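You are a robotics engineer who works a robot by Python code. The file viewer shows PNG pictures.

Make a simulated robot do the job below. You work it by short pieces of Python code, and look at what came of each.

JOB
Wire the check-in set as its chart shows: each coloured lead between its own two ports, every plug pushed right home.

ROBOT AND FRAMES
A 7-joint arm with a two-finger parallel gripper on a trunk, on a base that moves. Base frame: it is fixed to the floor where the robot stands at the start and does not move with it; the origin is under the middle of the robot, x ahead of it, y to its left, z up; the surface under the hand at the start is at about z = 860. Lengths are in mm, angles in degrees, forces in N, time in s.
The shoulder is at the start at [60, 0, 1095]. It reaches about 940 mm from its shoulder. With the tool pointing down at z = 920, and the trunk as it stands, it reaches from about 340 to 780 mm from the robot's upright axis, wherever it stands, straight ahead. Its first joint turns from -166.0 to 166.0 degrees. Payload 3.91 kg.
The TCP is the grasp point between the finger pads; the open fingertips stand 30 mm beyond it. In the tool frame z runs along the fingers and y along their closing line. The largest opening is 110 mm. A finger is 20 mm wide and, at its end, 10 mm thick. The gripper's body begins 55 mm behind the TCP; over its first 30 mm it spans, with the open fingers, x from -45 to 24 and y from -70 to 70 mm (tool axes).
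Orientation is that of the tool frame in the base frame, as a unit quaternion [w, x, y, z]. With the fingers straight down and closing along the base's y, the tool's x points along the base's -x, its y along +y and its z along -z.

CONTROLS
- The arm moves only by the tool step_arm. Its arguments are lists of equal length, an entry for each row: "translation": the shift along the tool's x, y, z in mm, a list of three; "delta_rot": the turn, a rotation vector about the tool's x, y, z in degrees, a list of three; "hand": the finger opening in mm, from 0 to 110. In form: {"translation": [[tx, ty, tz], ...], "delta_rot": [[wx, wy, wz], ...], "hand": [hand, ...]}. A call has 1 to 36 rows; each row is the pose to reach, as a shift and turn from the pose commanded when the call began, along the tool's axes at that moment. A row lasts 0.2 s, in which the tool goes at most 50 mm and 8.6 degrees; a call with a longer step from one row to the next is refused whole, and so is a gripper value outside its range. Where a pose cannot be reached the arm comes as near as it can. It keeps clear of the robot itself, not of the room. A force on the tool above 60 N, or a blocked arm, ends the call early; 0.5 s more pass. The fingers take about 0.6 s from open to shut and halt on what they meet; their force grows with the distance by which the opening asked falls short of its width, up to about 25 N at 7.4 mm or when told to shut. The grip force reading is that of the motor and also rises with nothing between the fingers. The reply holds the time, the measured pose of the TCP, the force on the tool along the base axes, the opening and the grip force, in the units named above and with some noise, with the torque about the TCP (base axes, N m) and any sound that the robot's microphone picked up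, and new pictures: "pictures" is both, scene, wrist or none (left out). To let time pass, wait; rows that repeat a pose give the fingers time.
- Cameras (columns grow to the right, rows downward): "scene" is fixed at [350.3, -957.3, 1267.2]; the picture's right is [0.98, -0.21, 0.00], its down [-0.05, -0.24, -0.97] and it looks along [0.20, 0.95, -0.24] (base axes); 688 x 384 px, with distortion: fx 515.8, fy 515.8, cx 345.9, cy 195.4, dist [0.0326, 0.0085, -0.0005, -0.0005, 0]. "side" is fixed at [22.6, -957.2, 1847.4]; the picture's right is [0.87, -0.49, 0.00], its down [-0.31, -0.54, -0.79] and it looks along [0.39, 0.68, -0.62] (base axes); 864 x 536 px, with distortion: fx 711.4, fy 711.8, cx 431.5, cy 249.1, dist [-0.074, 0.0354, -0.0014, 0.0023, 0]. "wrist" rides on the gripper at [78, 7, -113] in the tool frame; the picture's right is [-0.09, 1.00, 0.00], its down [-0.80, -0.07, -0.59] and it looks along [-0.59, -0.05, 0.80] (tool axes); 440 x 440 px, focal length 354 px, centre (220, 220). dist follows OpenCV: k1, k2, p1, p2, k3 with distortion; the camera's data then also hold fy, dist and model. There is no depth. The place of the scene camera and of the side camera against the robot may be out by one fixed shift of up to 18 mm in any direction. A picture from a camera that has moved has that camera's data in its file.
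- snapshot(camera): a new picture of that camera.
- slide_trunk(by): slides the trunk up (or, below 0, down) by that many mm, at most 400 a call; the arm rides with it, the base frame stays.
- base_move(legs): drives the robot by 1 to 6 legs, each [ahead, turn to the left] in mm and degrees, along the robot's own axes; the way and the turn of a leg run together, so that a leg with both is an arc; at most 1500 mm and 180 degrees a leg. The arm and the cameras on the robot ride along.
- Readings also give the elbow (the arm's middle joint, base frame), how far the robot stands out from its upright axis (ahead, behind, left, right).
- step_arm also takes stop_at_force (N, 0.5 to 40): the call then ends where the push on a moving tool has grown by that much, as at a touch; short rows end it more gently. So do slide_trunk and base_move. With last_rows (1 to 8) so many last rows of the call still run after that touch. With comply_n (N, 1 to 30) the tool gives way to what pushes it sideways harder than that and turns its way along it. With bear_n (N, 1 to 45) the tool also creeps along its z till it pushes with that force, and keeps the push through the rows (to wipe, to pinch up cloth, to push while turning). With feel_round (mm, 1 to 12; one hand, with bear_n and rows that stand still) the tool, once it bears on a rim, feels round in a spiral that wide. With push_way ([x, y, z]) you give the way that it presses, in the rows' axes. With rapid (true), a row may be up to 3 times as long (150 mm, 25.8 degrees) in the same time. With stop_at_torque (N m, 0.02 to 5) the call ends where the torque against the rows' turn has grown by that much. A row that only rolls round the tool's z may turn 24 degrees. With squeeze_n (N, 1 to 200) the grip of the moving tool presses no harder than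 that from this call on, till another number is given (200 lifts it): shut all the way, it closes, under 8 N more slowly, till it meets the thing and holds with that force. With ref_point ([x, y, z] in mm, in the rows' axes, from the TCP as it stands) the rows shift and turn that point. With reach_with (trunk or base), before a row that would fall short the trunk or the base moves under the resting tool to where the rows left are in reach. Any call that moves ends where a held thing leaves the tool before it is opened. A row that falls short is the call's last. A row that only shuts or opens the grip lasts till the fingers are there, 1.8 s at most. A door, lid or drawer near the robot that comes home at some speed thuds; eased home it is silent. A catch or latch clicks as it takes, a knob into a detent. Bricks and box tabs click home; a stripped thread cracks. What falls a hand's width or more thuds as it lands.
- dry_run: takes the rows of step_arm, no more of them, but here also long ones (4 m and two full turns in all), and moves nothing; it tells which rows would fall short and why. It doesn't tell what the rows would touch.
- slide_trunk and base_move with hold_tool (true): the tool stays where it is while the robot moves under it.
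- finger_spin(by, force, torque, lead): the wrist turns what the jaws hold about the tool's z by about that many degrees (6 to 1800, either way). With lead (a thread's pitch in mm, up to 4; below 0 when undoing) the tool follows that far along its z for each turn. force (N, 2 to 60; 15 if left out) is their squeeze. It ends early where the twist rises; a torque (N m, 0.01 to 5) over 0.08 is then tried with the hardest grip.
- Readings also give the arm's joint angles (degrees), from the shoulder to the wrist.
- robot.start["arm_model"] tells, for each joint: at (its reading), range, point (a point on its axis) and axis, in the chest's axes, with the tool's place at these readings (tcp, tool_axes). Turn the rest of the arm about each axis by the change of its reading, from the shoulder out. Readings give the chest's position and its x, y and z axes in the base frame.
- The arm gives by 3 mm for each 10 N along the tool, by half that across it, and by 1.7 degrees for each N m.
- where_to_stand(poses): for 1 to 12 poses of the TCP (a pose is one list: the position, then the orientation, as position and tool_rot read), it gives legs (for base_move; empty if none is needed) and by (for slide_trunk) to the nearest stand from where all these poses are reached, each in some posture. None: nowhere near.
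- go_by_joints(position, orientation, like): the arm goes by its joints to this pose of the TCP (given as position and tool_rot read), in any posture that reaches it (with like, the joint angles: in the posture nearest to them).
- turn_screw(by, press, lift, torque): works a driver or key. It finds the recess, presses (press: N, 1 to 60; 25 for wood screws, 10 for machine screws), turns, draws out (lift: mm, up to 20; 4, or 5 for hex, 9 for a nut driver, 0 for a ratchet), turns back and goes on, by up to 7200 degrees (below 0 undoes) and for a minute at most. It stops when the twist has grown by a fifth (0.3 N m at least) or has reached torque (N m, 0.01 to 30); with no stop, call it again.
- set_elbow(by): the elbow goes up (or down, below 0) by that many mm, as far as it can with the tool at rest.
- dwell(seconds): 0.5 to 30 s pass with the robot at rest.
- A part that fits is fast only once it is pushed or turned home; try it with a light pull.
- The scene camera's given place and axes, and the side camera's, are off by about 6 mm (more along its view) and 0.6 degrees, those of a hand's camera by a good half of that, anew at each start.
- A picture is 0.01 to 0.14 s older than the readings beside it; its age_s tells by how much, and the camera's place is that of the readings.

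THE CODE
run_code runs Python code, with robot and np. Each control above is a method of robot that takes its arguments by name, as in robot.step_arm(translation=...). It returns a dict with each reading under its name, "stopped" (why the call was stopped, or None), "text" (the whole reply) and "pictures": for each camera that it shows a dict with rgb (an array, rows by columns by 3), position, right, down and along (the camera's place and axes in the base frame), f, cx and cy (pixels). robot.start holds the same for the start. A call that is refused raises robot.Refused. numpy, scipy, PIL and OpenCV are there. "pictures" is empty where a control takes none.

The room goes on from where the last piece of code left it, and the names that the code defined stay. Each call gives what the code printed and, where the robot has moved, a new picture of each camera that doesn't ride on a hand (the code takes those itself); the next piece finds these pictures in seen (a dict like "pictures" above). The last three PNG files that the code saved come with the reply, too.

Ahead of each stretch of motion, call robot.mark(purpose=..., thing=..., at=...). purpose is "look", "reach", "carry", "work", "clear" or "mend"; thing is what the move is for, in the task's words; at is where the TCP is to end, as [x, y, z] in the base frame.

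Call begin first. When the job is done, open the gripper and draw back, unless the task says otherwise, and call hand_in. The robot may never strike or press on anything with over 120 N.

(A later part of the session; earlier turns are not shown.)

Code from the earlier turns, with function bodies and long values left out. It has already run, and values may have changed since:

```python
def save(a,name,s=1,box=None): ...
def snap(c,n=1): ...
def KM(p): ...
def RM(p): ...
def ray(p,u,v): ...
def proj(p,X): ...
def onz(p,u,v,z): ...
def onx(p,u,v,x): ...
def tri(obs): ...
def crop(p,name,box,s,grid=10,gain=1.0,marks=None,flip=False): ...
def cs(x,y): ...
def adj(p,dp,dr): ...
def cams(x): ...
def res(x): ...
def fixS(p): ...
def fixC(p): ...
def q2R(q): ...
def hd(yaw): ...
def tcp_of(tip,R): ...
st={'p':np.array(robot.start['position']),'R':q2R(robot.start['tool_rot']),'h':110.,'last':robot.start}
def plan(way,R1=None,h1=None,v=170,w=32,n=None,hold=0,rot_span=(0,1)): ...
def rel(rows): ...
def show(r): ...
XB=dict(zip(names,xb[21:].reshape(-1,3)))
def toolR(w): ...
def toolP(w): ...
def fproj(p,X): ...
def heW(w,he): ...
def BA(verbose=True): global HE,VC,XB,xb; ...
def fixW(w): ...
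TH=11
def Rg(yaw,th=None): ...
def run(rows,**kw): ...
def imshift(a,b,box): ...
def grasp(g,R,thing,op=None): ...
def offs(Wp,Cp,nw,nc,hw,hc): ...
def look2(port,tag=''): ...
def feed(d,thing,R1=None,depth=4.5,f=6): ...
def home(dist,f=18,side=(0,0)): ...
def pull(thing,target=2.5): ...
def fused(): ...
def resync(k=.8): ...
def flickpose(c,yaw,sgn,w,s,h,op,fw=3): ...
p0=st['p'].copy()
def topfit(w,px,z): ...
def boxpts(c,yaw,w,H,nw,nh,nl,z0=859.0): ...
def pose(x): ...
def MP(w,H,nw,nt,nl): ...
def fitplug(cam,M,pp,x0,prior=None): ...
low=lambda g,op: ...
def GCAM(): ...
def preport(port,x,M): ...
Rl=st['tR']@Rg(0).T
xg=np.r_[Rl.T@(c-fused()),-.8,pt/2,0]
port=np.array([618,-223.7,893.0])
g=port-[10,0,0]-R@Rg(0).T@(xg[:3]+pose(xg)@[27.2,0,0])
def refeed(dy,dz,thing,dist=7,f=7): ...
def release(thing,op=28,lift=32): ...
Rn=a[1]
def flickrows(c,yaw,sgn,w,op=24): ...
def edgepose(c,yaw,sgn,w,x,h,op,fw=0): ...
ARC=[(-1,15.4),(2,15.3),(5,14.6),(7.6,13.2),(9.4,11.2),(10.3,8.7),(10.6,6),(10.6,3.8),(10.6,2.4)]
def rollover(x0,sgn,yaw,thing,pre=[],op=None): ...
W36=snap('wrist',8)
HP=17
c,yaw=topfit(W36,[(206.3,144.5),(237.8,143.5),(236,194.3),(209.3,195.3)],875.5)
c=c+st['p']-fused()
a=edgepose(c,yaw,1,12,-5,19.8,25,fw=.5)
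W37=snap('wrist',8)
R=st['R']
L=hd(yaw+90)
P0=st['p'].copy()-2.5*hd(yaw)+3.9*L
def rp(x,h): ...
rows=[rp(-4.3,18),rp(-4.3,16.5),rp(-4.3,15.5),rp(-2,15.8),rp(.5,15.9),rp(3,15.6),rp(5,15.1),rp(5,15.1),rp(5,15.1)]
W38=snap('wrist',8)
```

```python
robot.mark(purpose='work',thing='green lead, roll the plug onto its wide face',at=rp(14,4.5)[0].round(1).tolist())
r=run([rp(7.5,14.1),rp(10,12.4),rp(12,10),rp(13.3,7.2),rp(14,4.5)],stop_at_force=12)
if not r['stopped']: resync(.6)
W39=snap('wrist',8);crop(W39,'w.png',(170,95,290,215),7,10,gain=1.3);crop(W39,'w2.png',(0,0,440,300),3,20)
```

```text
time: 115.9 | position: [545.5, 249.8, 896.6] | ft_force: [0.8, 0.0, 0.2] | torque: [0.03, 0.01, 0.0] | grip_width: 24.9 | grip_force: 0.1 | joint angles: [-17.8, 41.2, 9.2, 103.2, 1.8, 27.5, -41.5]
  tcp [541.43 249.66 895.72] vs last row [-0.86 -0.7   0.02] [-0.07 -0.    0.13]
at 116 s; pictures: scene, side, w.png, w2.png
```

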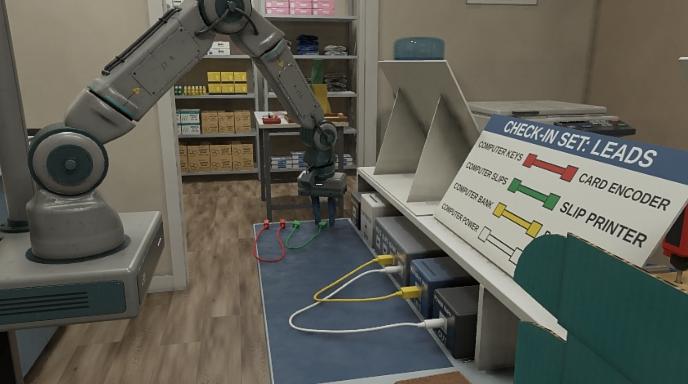

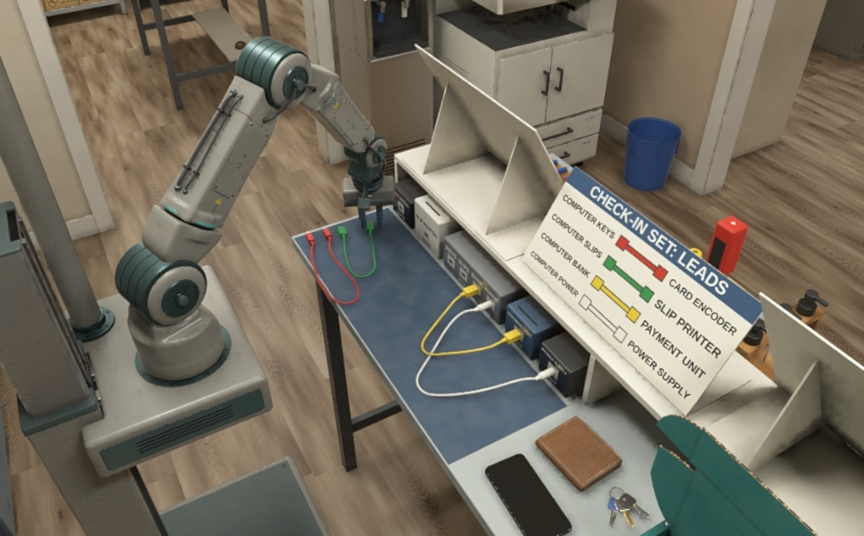

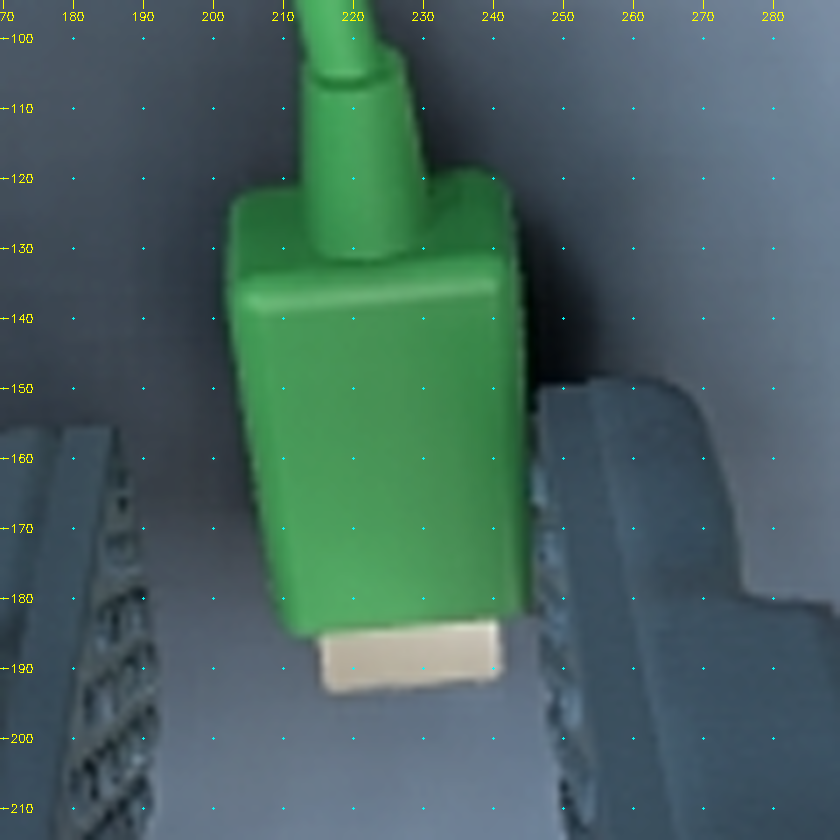

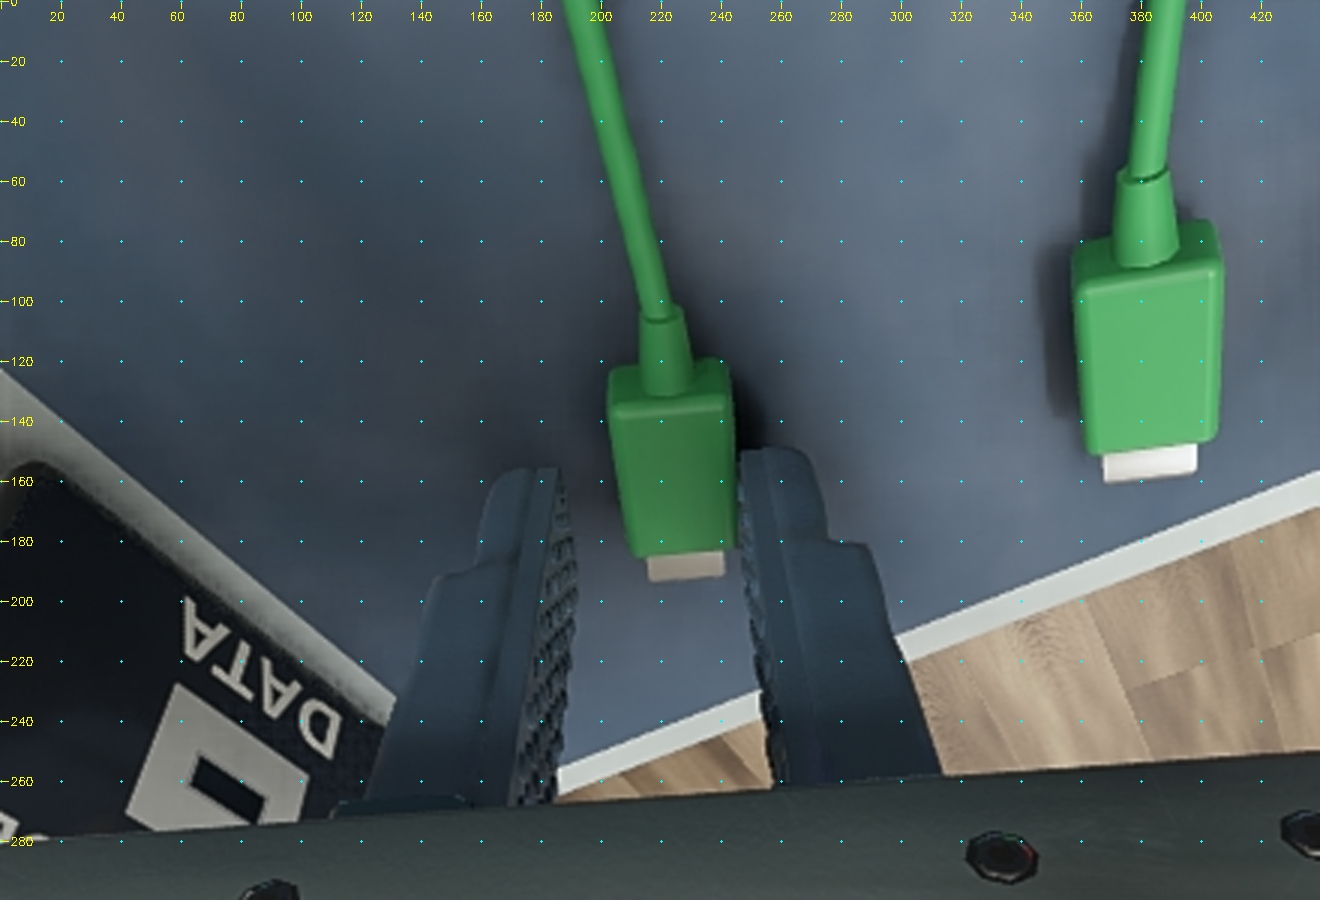

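```python
UM=MP(17,12,12,1.2,11)
x=fitplug(fixW(W39),UM,dict(TRR=(202,137),TRL=(243.7,133.5),TFL=(245,182.4),TFR=(209.3,185.8),BRL=(242,118),BRR=(202.7,122),NR=(215.7,193.5),NL=(241.3,191.5),T=(220,103.3)),[537,249,866,64,0,0],lambda x:(x[2]-865.5)/.7)
c=x[:3]+st['p']-toolP(W39)
assert abs(x[5])<5 and abs(x[4])<4
Rn=Rg(x[3]+.7);g=tcp_of((c[0],c[1],862.6),Rn)
robot.mark(purpose='reach',thing='green lead, plug for the computer',at=g.round(1).tolist())
p0=st['p'].copy();L=hd(x[3]+90);lat=L*((g-p0)@L)
r=run(plan([p0+lat*.8+(g-p0-lat)*.3,g],Rn,24,n=4)+[(g,Rn,0)]*2)
W40=snap('wrist',8);crop(W40,'w0.png',(170,115,270,245),8,10,gain=1.3)
assert 14.5<r['grip_width']<17.5
Rl=st['tR']@Rg(0).T;xg=np.r_[Rl.T@(c-st['p']),-.8,0,0];xg[1]=0;print(xg)
R=Rg(0);port=np.array([618,-28.3,893.8]);g=port-[10,0,0]-(xg[:3]+pose(xg)@[25,0,0])
robot.mark(purpose='carry',thing='green lead, plug to COMPUTER SLIPS',at=g.round(1).tolist())
r=run(plan([st['p']+[0,-14,22],[545,120,925],[558,5,924],g],R,0,v=120,w=30,hold=1,rot_span=(.2,.88)));resync(.7)
W41,C41=preport(port,xg,UM)
```

```text
fit [536.56 247.54 865.12  64.04   5.    -0.07] res [ 0.1  0.6  0.   0.6  0.4  0.2  0.1 -0.4 -0.3 -1.6 -0.6 -2.2  0.5  0.8
 -0.5  0.9  0.3  1.3 -0.5]
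Traceback (most recent call last):
  File "code52", line 5, in <module>
    assert abs(x[5])<5 and abs(x[4])<4
           ^^^^^^^^^^^^^^^^^^^^^^^^^^^
AssertionError
at 116 s; pictures: none, as the robot has not moved
```

```python
def MP(w,H,nw,nt,nl):
    a,b,c=13.35,w/2-.15,H/2-.6
    return dict(TRR=(-a,-b,c),TRL=(-a,b,c),TFL=(a,b,c),TFR=(a,-b,c),BRR=(-a,-b,-c),BRL=(-a,b,-c),BFL=(a,b,-c),BFR=(a,-b,-c),NL=(14+nl,nw/2,nt),NR=(14+nl,-nw/2,nt),T=(-24,0,0))
fitplug(fixW(W36),MP(12,17,2,6,10),dict(TRR=(206.3,144.5),TRL=(237.8,143.5),TFL=(236,194.3),TFR=(209.3,195.3),BRL=(235,121.5),BRR=(206.8,122.3),NR=(220.5,206.8),NL=(224.7,206.6),T=(221.3,108.5)),[546,245,868,64,0,0],lambda x:(x[2]-867.5)/.7)
UM=MP(17,12,12,1.0,10)
x=fitplug(fixW(W39),UM,dict(TRR=(202,137),TRL=(243.7,133.5),TFL=(245,182.4),TFR=(209.3,185.8),BRL=(242,118),BRR=(202.7,122),NR=(215.7,193.5),NL=(241.3,191.5),T=(220,103.3)),[537,249,866,64,0,0],lambda x:(x[2]-865.3)/.7)
topfit(W39,[(202,137),(243.7,133.5),(245,182.4),(209.3,185.8)],870.5)
```

```text
fit [546.81 244.36 867.39  63.87   1.29  -0.32] res [ 0.7  0.4 -0.5  0.5 -0.2 -0.6  0.1 -0.8 -0.  -0.6 -0.  -0.6  0.   0.8
  0.1  0.9 -0.1  0.1 -0.2]
fit [536.65 247.72 865.1   64.1    3.17   0.  ] res [-0.2  0.3  0.2  0.2  0.8 -0.1 -0.3 -0.6  0.1 -0.3 -0.7 -0.8  0.4  0.5
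 -0.5  0.6  0.2  0.6 -0.3]
centre [538.   248.14 870.82] yaw 63.9 len 25.8 w 16.6 16.2
at 116 s; pictures: none, as the robot has not moved
```

```python
c=x[:3]+st['p']-toolP(W39)
Rn=Rg(x[3]+.7,TH-1);g=tcp_of((c[0],c[1],862.5),Rn)
robot.mark(purpose='reach',thing='green lead, plug for the computer',at=g.round(1).tolist())
p0=st['p'].copy();L=hd(x[3]+90);lat=L*((g-p0)@L)
r=run(plan([p0+lat*.8+(g-p0-lat)*.3,g],Rn,24,n=4)+[(g,Rn,0)]*2)
W40=snap('wrist',8);crop(W40,'w0.png',(170,115,270,245),8,10,gain=1.3)
assert 14.5<r['grip_width']<17.5
Rl=st['tR']@Rg(0).T;xg=np.r_[Rl.T@(c-st['p']),-.8,.5,0];xg[1]=0;print(xg)
R=Rg(0,TH+.5);port=np.array([618,-28.3,893.8]);g=port-[10,0,0]-R@Rg(0).T@(xg[:3]+pose(xg)@[24,0,0])
robot.mark(purpose='carry',thing='green lead, plug to COMPUTER SLIPS',at=g.round(1).tolist())
r=run(plan([st['p']+[0,-14,22],[545,120,925],[556,0,923],g],R,0,v=120,w=30,hold=1,rot_span=(.2,.88)));resync(.7)
W41,C41=preport(port,xg,UM)
```

```text
time: 117.9 | position: [535.5, 244.9, 891.6] | ft_force: [0.0, -1.2, 0.2] | mean force: [-0.12, 0.02, -0.6] | torque: [-0.01, -0.02, -0.02] | grip_width: 16.3 | grip_force: 24.7 | joint angles: [-17.8, 41.0, 9.0, 104.5, 1.3, 27.4, -41.7]
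  tcp [533.93 243.58 892.76] vs last row [-1.47  0.17  0.72] [-0.05  0.19 -0.05]
[  5.74   0.   -26.7   -0.8    0.5    0.  ]
time: 122.6 | position: [578.6, -26.8, 919.2] | ft_force: [-0.2, 0.0, -0.4] | torque: [-0.02, -0.02, 0.01] | grip_width: 16.2 | grip_force: 25.2 | joint angles: [-4.0, 35.1, -9.3, 110.4, 14.4, 24.3, -15.7]
  tcp [576.06 -28.17 919.85] vs last row [-1.97 -0.2  -0.6 ] [-0.09  0.24  0.04]
port [618.  -28.3 893.8] nose [605.91 -28.52 893.07] tail [557.92 -27.88 893.27]
at 123 s; pictures: scene, side, w0.png, w.png, c.png
```

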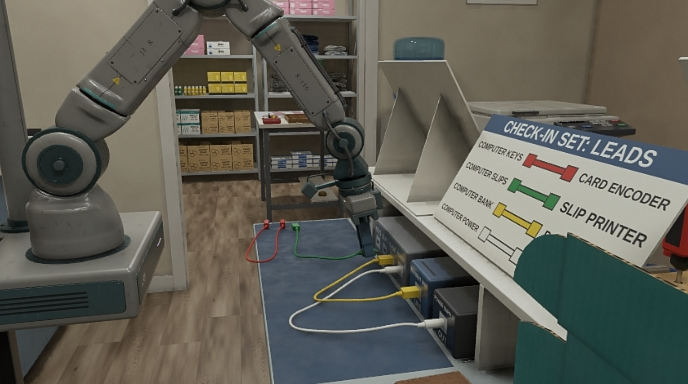

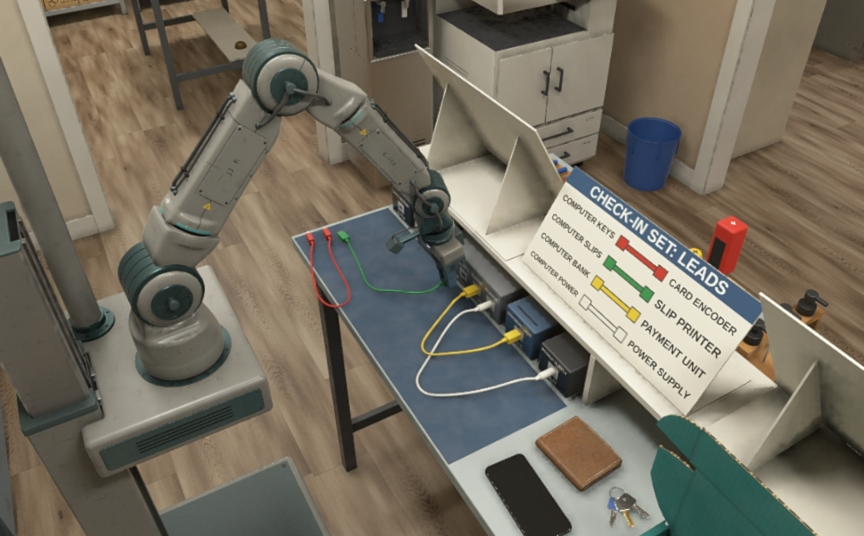

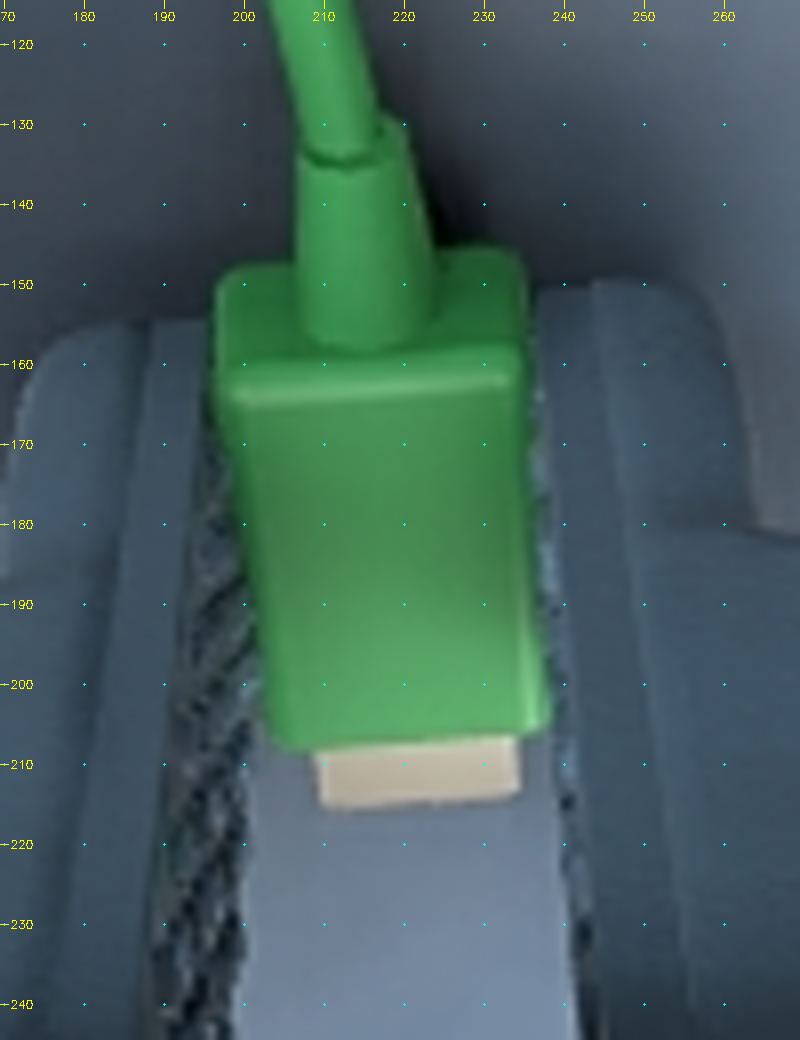

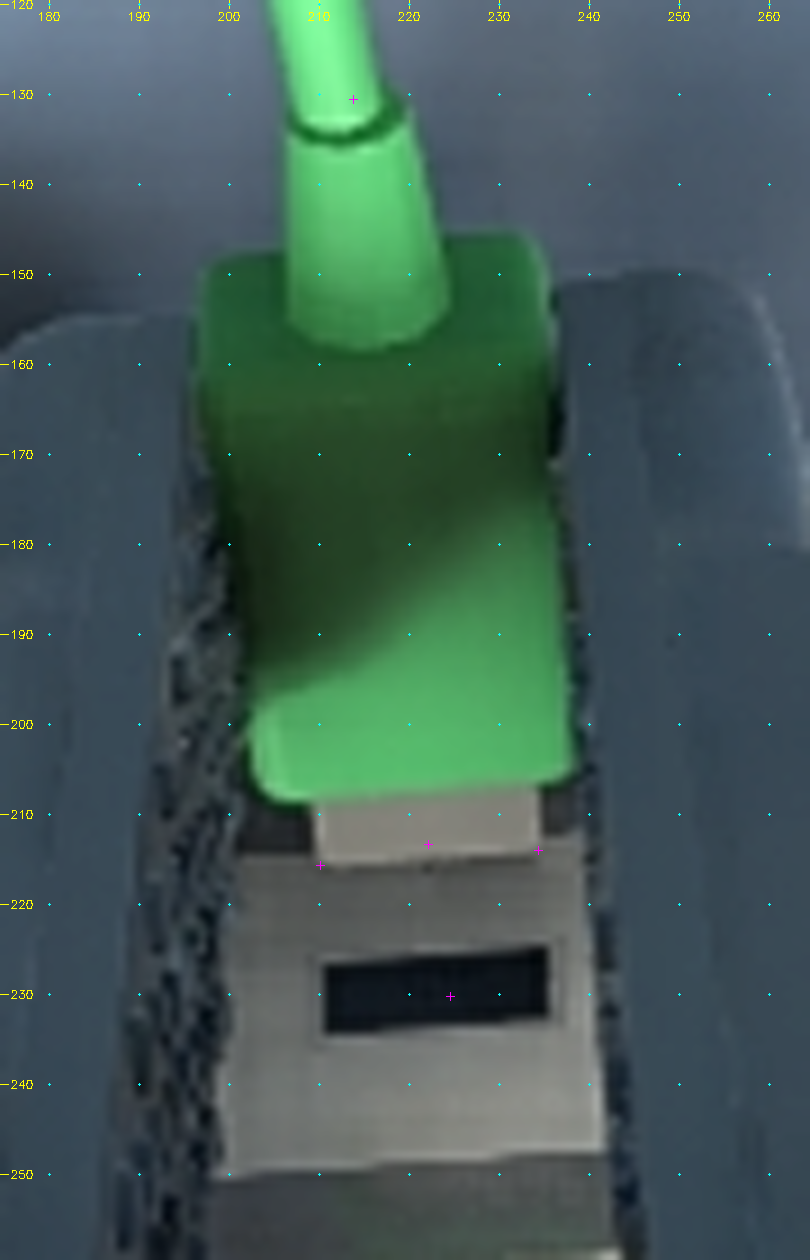

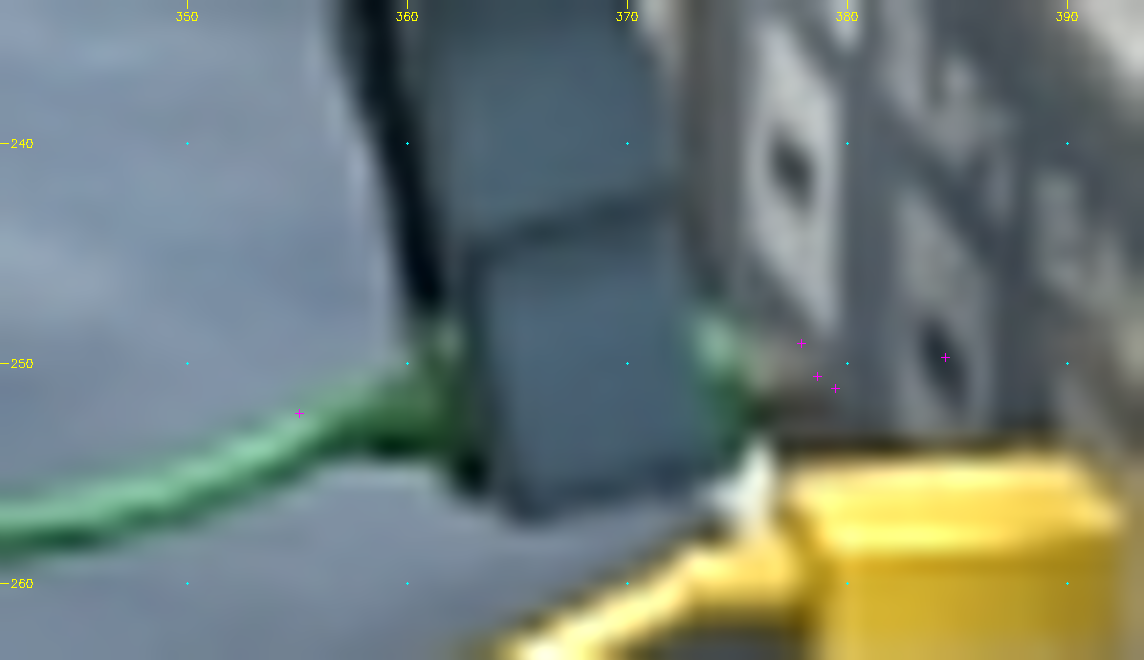

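```python
def near(d,thing,gap=3.5):
    at=st['p']+d;st['face']=st['tp']+d
    robot.mark(purpose='work',thing=thing,at=(at+[10,0,0]).round(1).tolist())
    r=run(plan([st['p']+d*[.35,.9,.9],at-[gap,0,0]],st['R'],0,n=4,hold=1))
    w=snap('wrist',12);crop(w,'w.png',(195,200,245,245),20,10,gain=2.2);return w
d=offs(W41,C41,(222.0,213.6),(378.9,251.2),(223.0,229.4),(384.3,249.8))
assert abs(d[1])<3 and abs(d[2])<3
W42=near(d,'green lead, plug into COMPUTER SLIPS')
C42=snap('scene',16);crop(C42,'c.png',(360,238,395,262),28,10,gain=2.2)
```

```text
nose [607.1  -28.66 892.1 ] [0.3, 0.3] port [617.11 -29.02 893.91] [0.2, 0.2] d [10.01 -0.36  1.8 ] nose in tool [-25.02  -0.48  33.27]
time: 123.9 | position: [583.9, -28.2, 921.0] | ft_force: [0.4, 0.2, -0.2] | torque: [0.03, -0.01, 0.0] | grip_width: 16.2 | grip_force: 24.5 | joint angles: [-4.0, 35.6, -9.4, 109.1, 14.3, 25.1, -15.5]
  tcp [582.66 -29.57 920.94] vs last row [-0.94 -1.69 -0.67] [0.06 0.07 0.01]
at 124 s; pictures: scene, side, w.png, c.png
```

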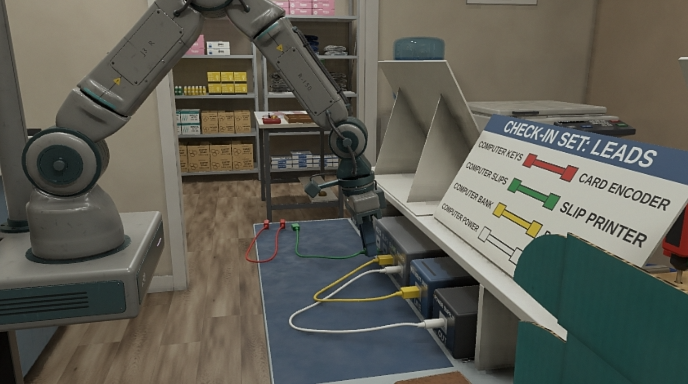

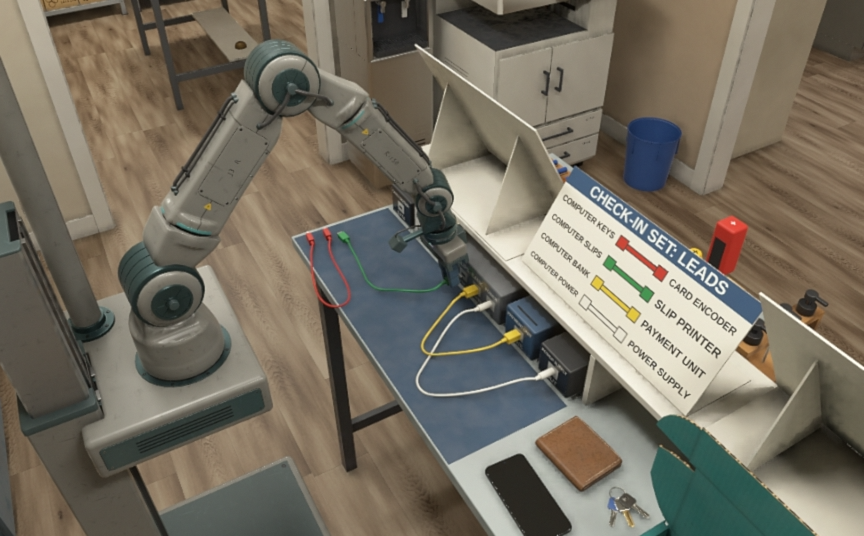

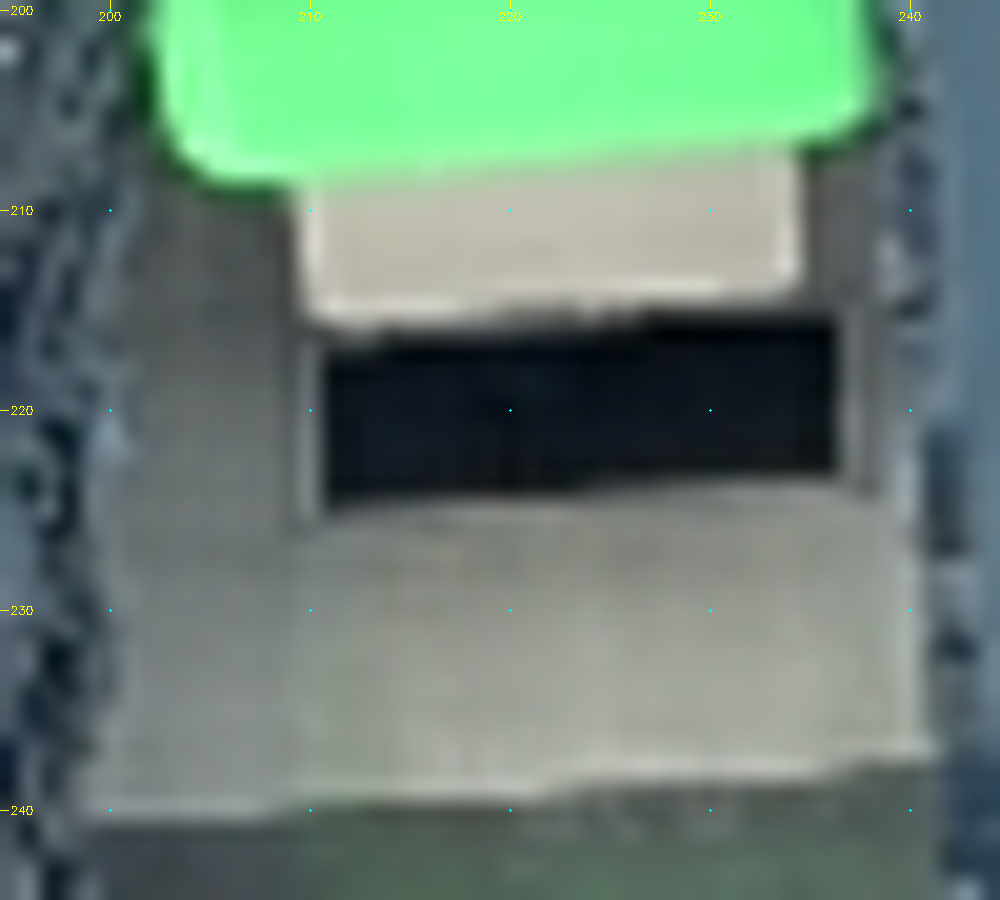

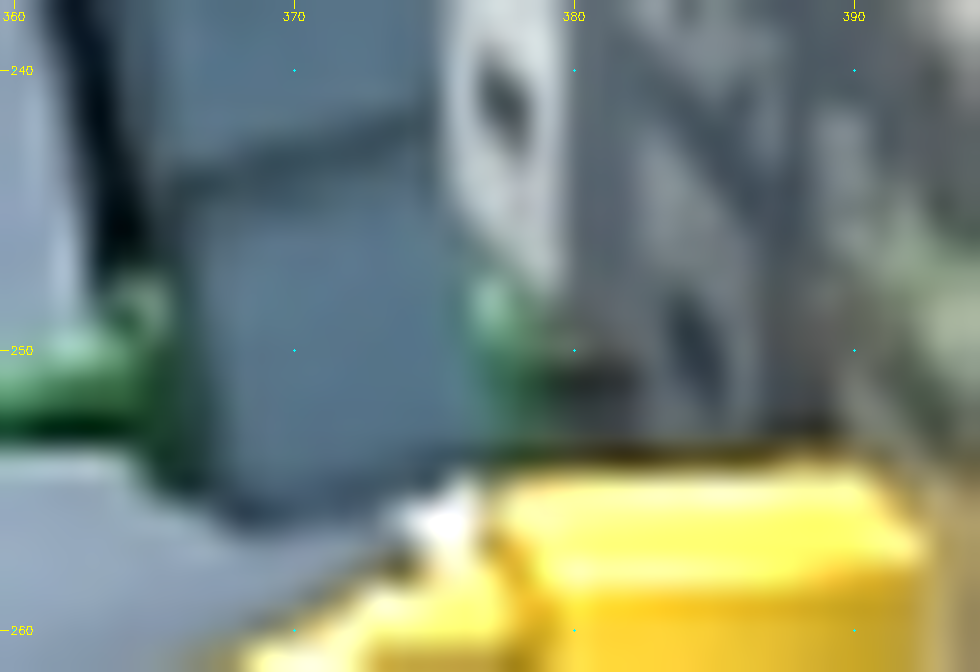

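```python
def plugin(gap,dy,dz,name,L=10):
    st['face']=st['tp']+[gap,0,0]
    p0=st['p'].copy();R=st['R']
    robot.mark(purpose='work',thing=name,at=(p0+[gap+L,dy,dz]).round(1).tolist())
    dist=gap+5
    r=run([(p0+[x,dy,dz],R,0) for x in np.linspace(0,dist,int(round(dist/1.3))+1)[1:]],stop_at_force=7)
    dep=st['tp'][0]-st['face'][0];print('depth',round(dep,1))
    if r['stopped'] and dep<2.8: return False
    r,dep=home(L+1 if not r['stopped'] else L+6-dep)
    if 'snap' not in r['text']: return False
    r,sh=pull(name+', light pull',3);return True
ok=plugin(4.7,.3,0,'green lead, plug into COMPUTER SLIPS')
W43,C43=look2(XB['SLIPS'])
S43=snap('side',12);crop(S43,'s.png',(290,215,400,315),10,10,gain=1.3)
```

```text
time: 125.6 | position: [590.9, -28.8, 921.4] | ft_force: [-5.8, 1.3, 0.7] | torque: [0.0, 0.13, 0.0] | grip_width: 16.2 | grip_force: 24.7 | joint angles: [-4.1, 36.5, -9.6, 107.2, 14.1, 26.5, -15.2]
  tcp [589.57 -28.4  920.73] vs last row [-3.72 -0.82 -0.87] [0.04 0.37 0.13]
depth 2.2
time: 127.4 | position: [597.9, -27.8, 920.8] | ft_force: [-15.4, -0.3, 2.5] | torque: [0.01, 0.37, 0.03] | grip_width: 16.2 | grip_force: 25.3 | joint angles: [-4.3, 37.5, -9.8, 105.1, 13.9, 28.3, -14.8] | heard: snap
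  tcp [596.71 -28.79 922.07] vs last row [-7.58 -1.21  0.47] [0.03 1.05 0.03]
depth 9.4
time: 128.3 | position: [597.4, -27.7, 920.4] | ft_force: [1.6, -0.8, 0.9] | mean force: [1.37, -0.37, -0.46] | torque: [-0.02, 0.01, 0.02] | grip_width: 16.2 | grip_force: 25.9 | joint angles: [-4.2, 36.9, -9.6, 106.3, 14.0, 26.5, -15.0]
  tcp [596.53 -27.62 920.32] vs last row [ 1.21 -0.04 -1.29] [0.05 0.03 0.06]
panel shift px [-0.03  0.58]
at 128 s; pictures: scene, side, w.png, c.png, s.png
```

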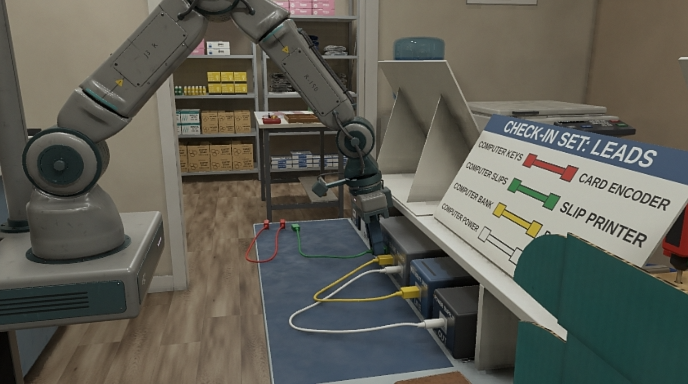

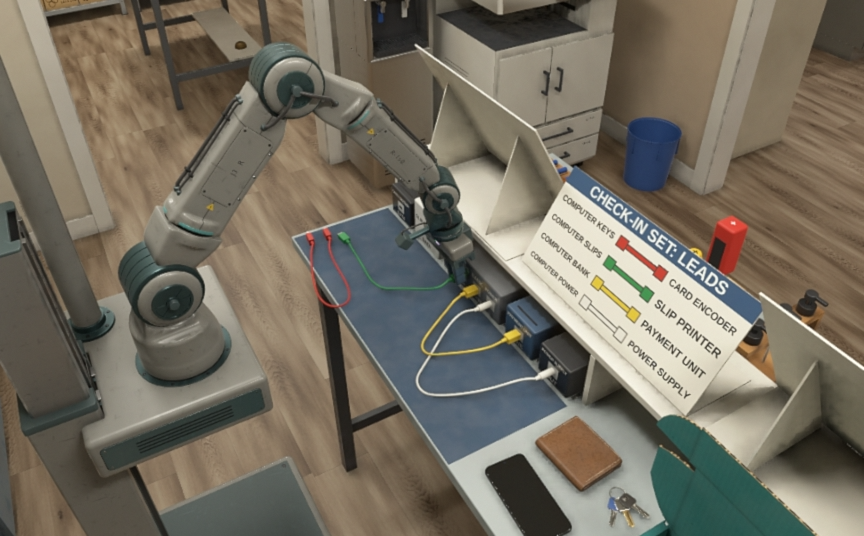

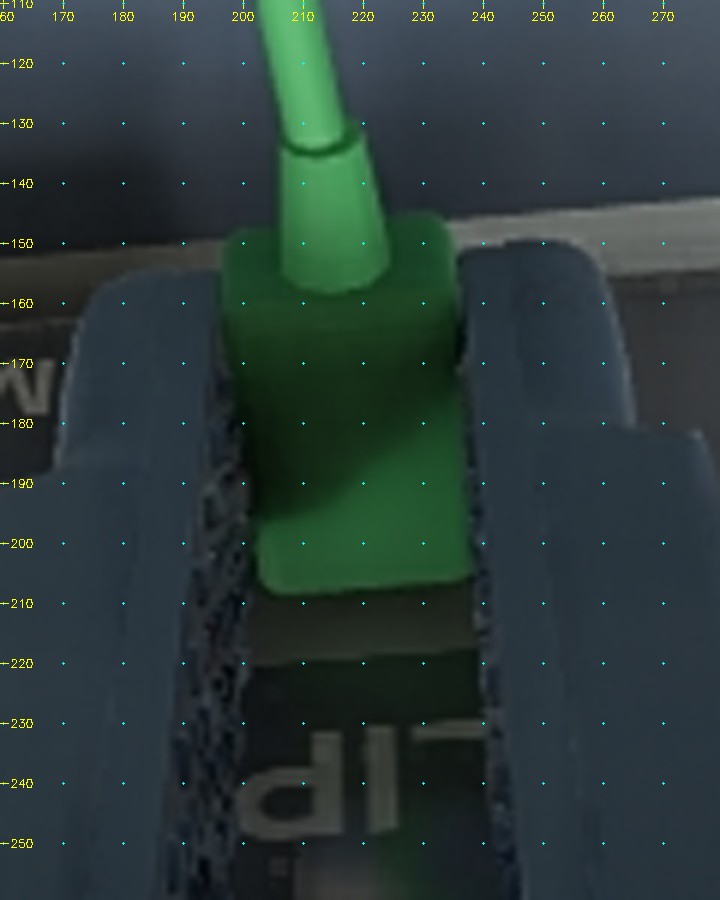

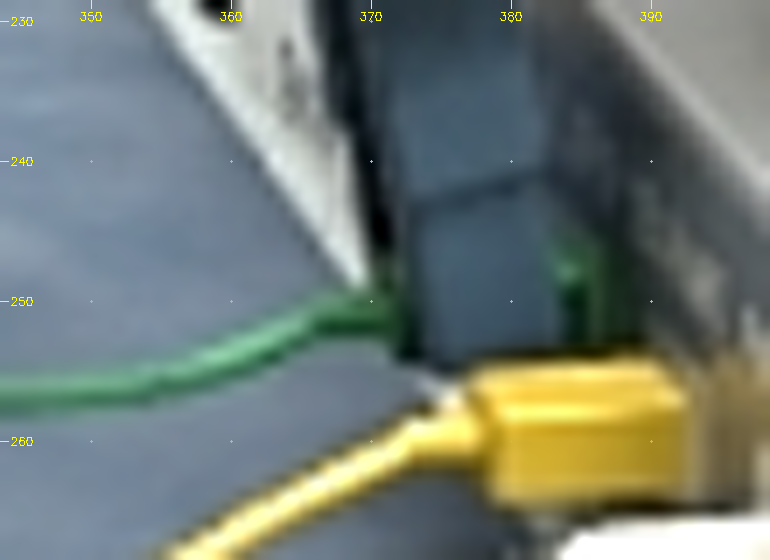

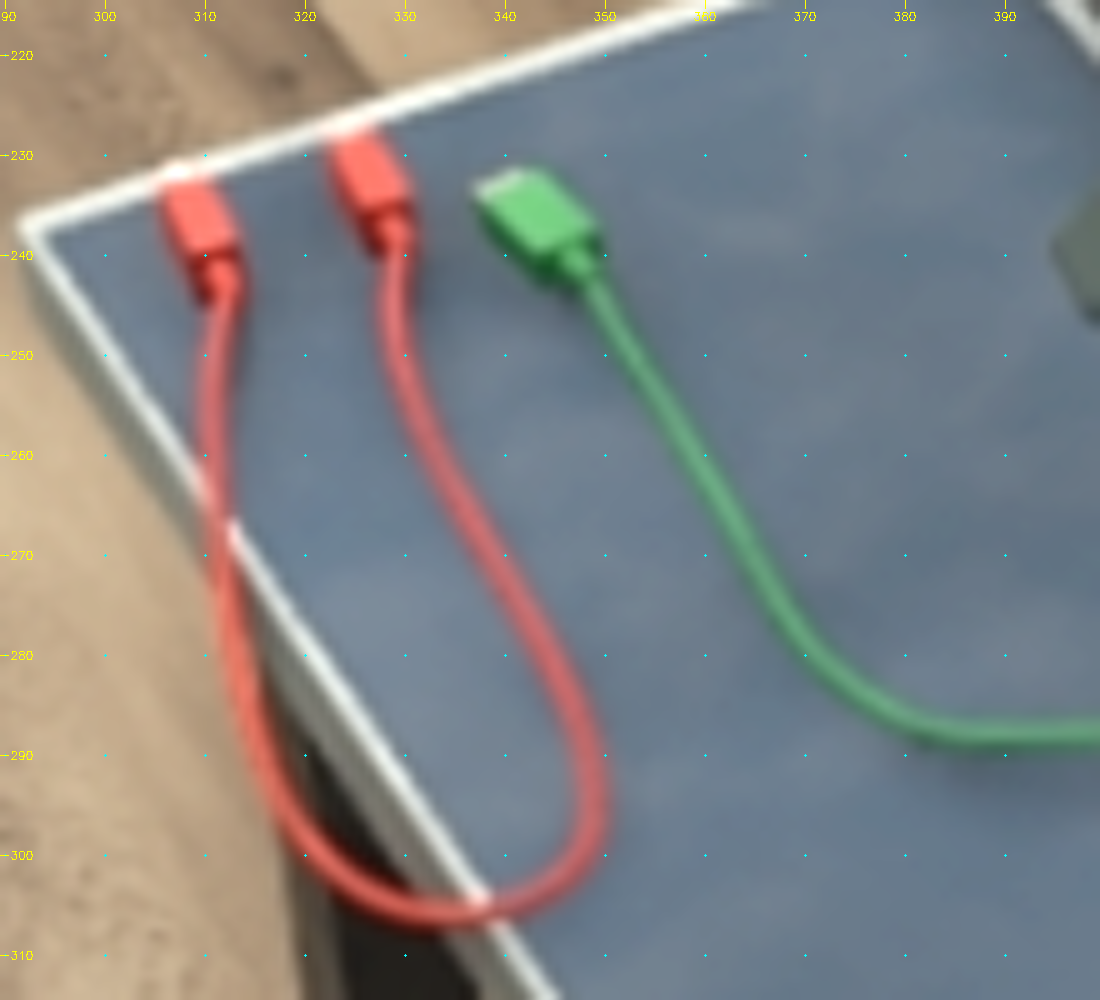

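```python
Sf=fixS(S43);c=onz(Sf,343.4,235.6,871);dd=onz(Sf,339.3,232.6,867)-onz(Sf,348.2,242,865.5);yaw=np.degrees(np.arctan2(dd[1],dd[0]));print(c,yaw)
assert 80<yaw<110
up=release('green lead, plug in SLIPS',29)
W44=snap('wrist',6);crop(W44,'w1.png',(0,60,440,280),3,20,marks=proj(fixW(W44),[XB[k] for k in('KEYS',)]))
Rn=Rg(yaw);g=tcp_of((c[0],c[1],862.5),Rn)
robot.mark(purpose='reach',thing='green lead, plug for the slip printer',at=g.round(1).tolist())
pre=g-24*Rn[:,2]
r=run(plan([[545,25,962],pre+[6,-22,25],pre],Rn,27,v=190,w=40,rot_span=(.06,.94)));resync()
W45=snap('wrist',8);crop(W45,'w.png',(160,85,320,235),7,10,gain=1.3)
```

```text
[469.9  243.97 871.  ] 95.39674297637391
time: 131.0 | position: [590.8, -28.0, 953.7] | ft_force: [-0.5, 0.0, -0.2] | torque: [-0.01, -0.01, -0.03] | grip_width: 28.8 | grip_force: 0.1 | joint angles: [-6.1, 32.9, -11.9, 107.4, 14.2, 29.4, -15.0]
  tcp [588.91 -27.87 952.53] vs last row [-1.1  -0.32 -0.45] [-0.13 -0.2   0.08]
time: 135.0 | position: [472.6, 232.9, 916.3] | ft_force: [-0.3, 0.4, 0.2] | torque: [0.01, 0.01, 0.01] | grip_width: 28.8 | grip_force: 0.0 | joint angles: [-8.8, 34.7, 19.8, 114.6, -0.9, 28.3, -69.5]
  tcp [472.04 231.95 917.01] vs last row [ 1.17 -1.76  1.5 ] [ 0.47 -0.2  -0.16]
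at 135 s; pictures: scene, side, w1.png, w.png
```

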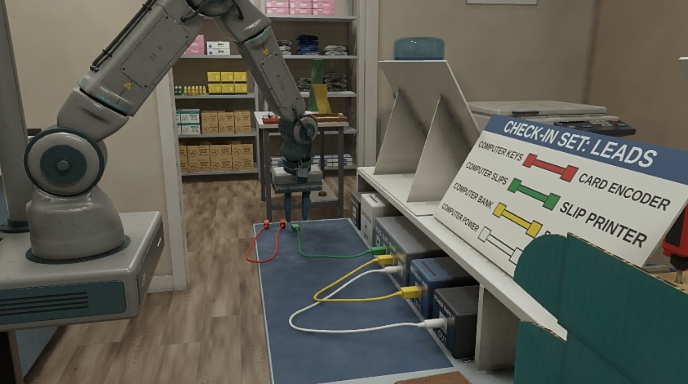

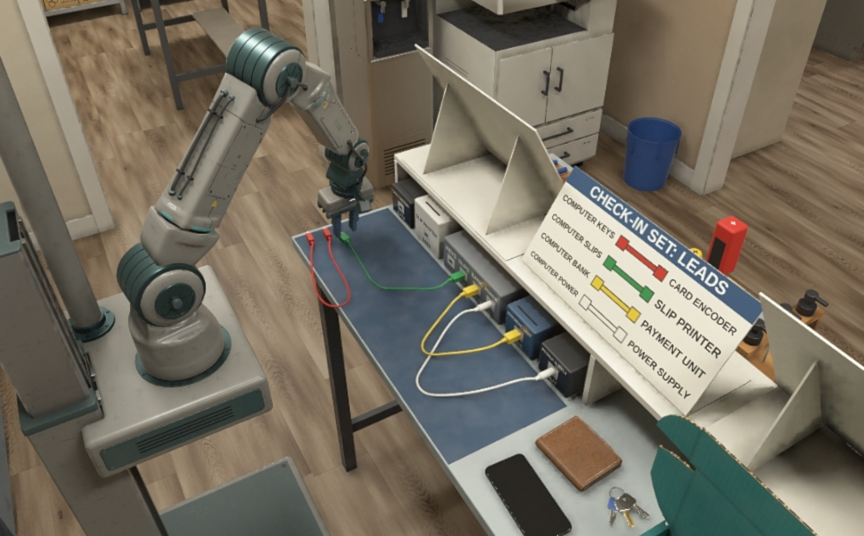

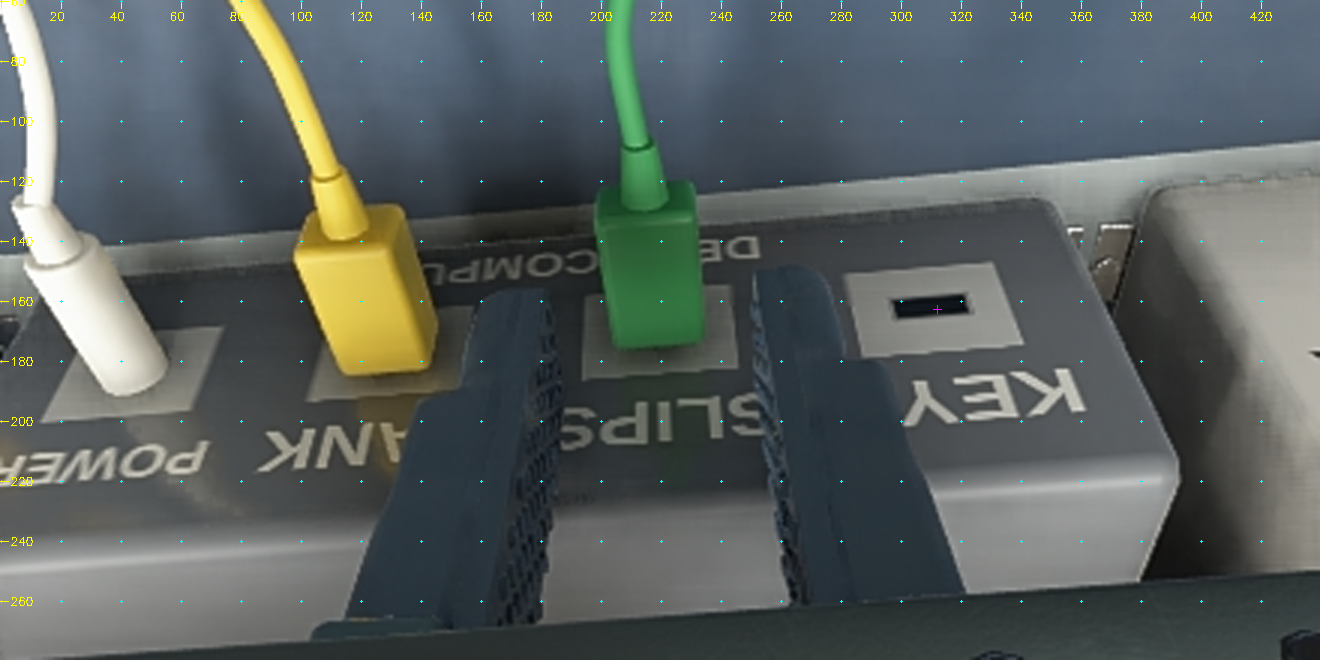

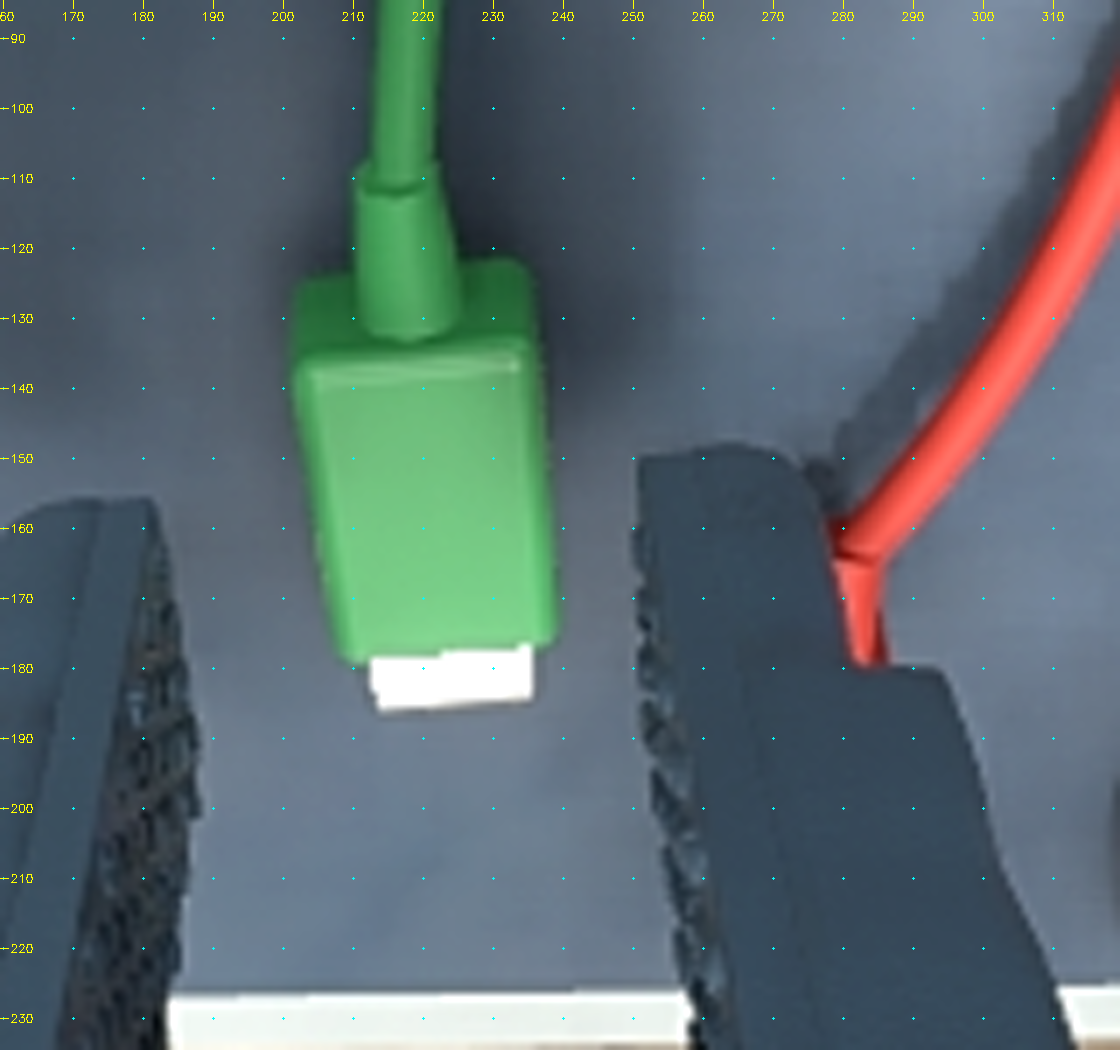

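```python
x=fitplug(fixW(W45),UM,dict(TRR=(201.3,137.3),TRL=(236.3,134.3),TFL=(239,176.5),TFR=(207.8,179.8),BRL=(235,121),BRR=(201.7,124.3),NR=(213.3,186.2),NL=(235.7,184.3),T=(216.3,109.3)),[470,244,866,95,0,0],lambda x:(x[2]-865.3)/.7)
assert abs(x[5])<5 and abs(x[4])<6
c=x[:3]+st['p']-toolP(W45);pt=max(0,x[4]-1.8)
Rn=Rg(x[3]+.7,TH-pt*.7);g=tcp_of((c[0],c[1],862.4),Rn)
r=grasp(g,Rn,'green lead, plug for the slip printer',23)
W46=snap('wrist',8);crop(W46,'w0.png',(170,115,270,245),8,10,gain=1.3)
assert 14.5<r['grip_width']<17.5
Rl=st['tR']@Rg(0).T;xg=np.r_[Rl.T@(c-st['p']),-.8,pt*.3,0];xg[1]=0;xg[2]-=.8;xg[0]+=.5;print(xg)
R=Rg(0,TH+pt*.3);port=np.array([617.2,125.2,895.3]);g=port-[9,0,0]-R@Rg(0).T@(xg[:3]+pose(xg)@[24,0,0])
robot.mark(purpose='carry',thing='green lead, plug to SLIP PRINTER DATA',at=g.round(1).tolist())
r=run(plan([st['p']+[7,-10,22],[520,175,925],[556,133,924],g],R,0,v=110,w=38,hold=1,rot_span=(.1,.9)));resync(.7)
W47,C47=preport(port,xg,UM)
```

```text
fit [469.93 242.64 865.16  95.24   3.03  -0.46] res [-0.3  0.5  0.4  0.2  0.3 -0.3 -0.3 -0.9  0.3 -0.4 -0.7 -0.4  0.5  0.6
 -0.3  0.6  0.1  0.3 -0.2]
time: 136.7 | position: [469.9, 238.4, 891.8] | ft_force: [-0.4, 0.3, 0.3] | mean force: [0.23, 0.04, -0.16] | torque: [0.01, 0.02, 0.02] | grip_width: 15.9 | grip_force: 24.9 | joint angles: [-11.4, 37.7, 18.0, 114.1, -2.5, 26.4, -68.0]
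  tcp [469.57 237.6  893.06] vs last row [-0.38 -0.64  1.13] [ 0.07  0.33 -0.11]
[  6.14   0.   -28.08  -0.8    0.37   0.  ]
time: 141.2 | position: [579.8, 126.5, 923.9] | ft_force: [0.6, -0.3, 0.3] | torque: [0.01, 0.0, -0.01] | grip_width: 15.9 | grip_force: 24.9 | joint angles: [-27.7, 37.2, -16.8, 106.8, 15.7, 27.0, 1.6]
  tcp [577.99 126.31 922.57] vs last row [ 0.11  0.77 -0.77] [-0.16 -0.01  0.27]
port [617.2 125.2 895.3] nose [608.32 126.04 894.54] tail [560.32 126.48 894.53]
at 141 s; pictures: scene, side, w0.png, w.png, c.png
```

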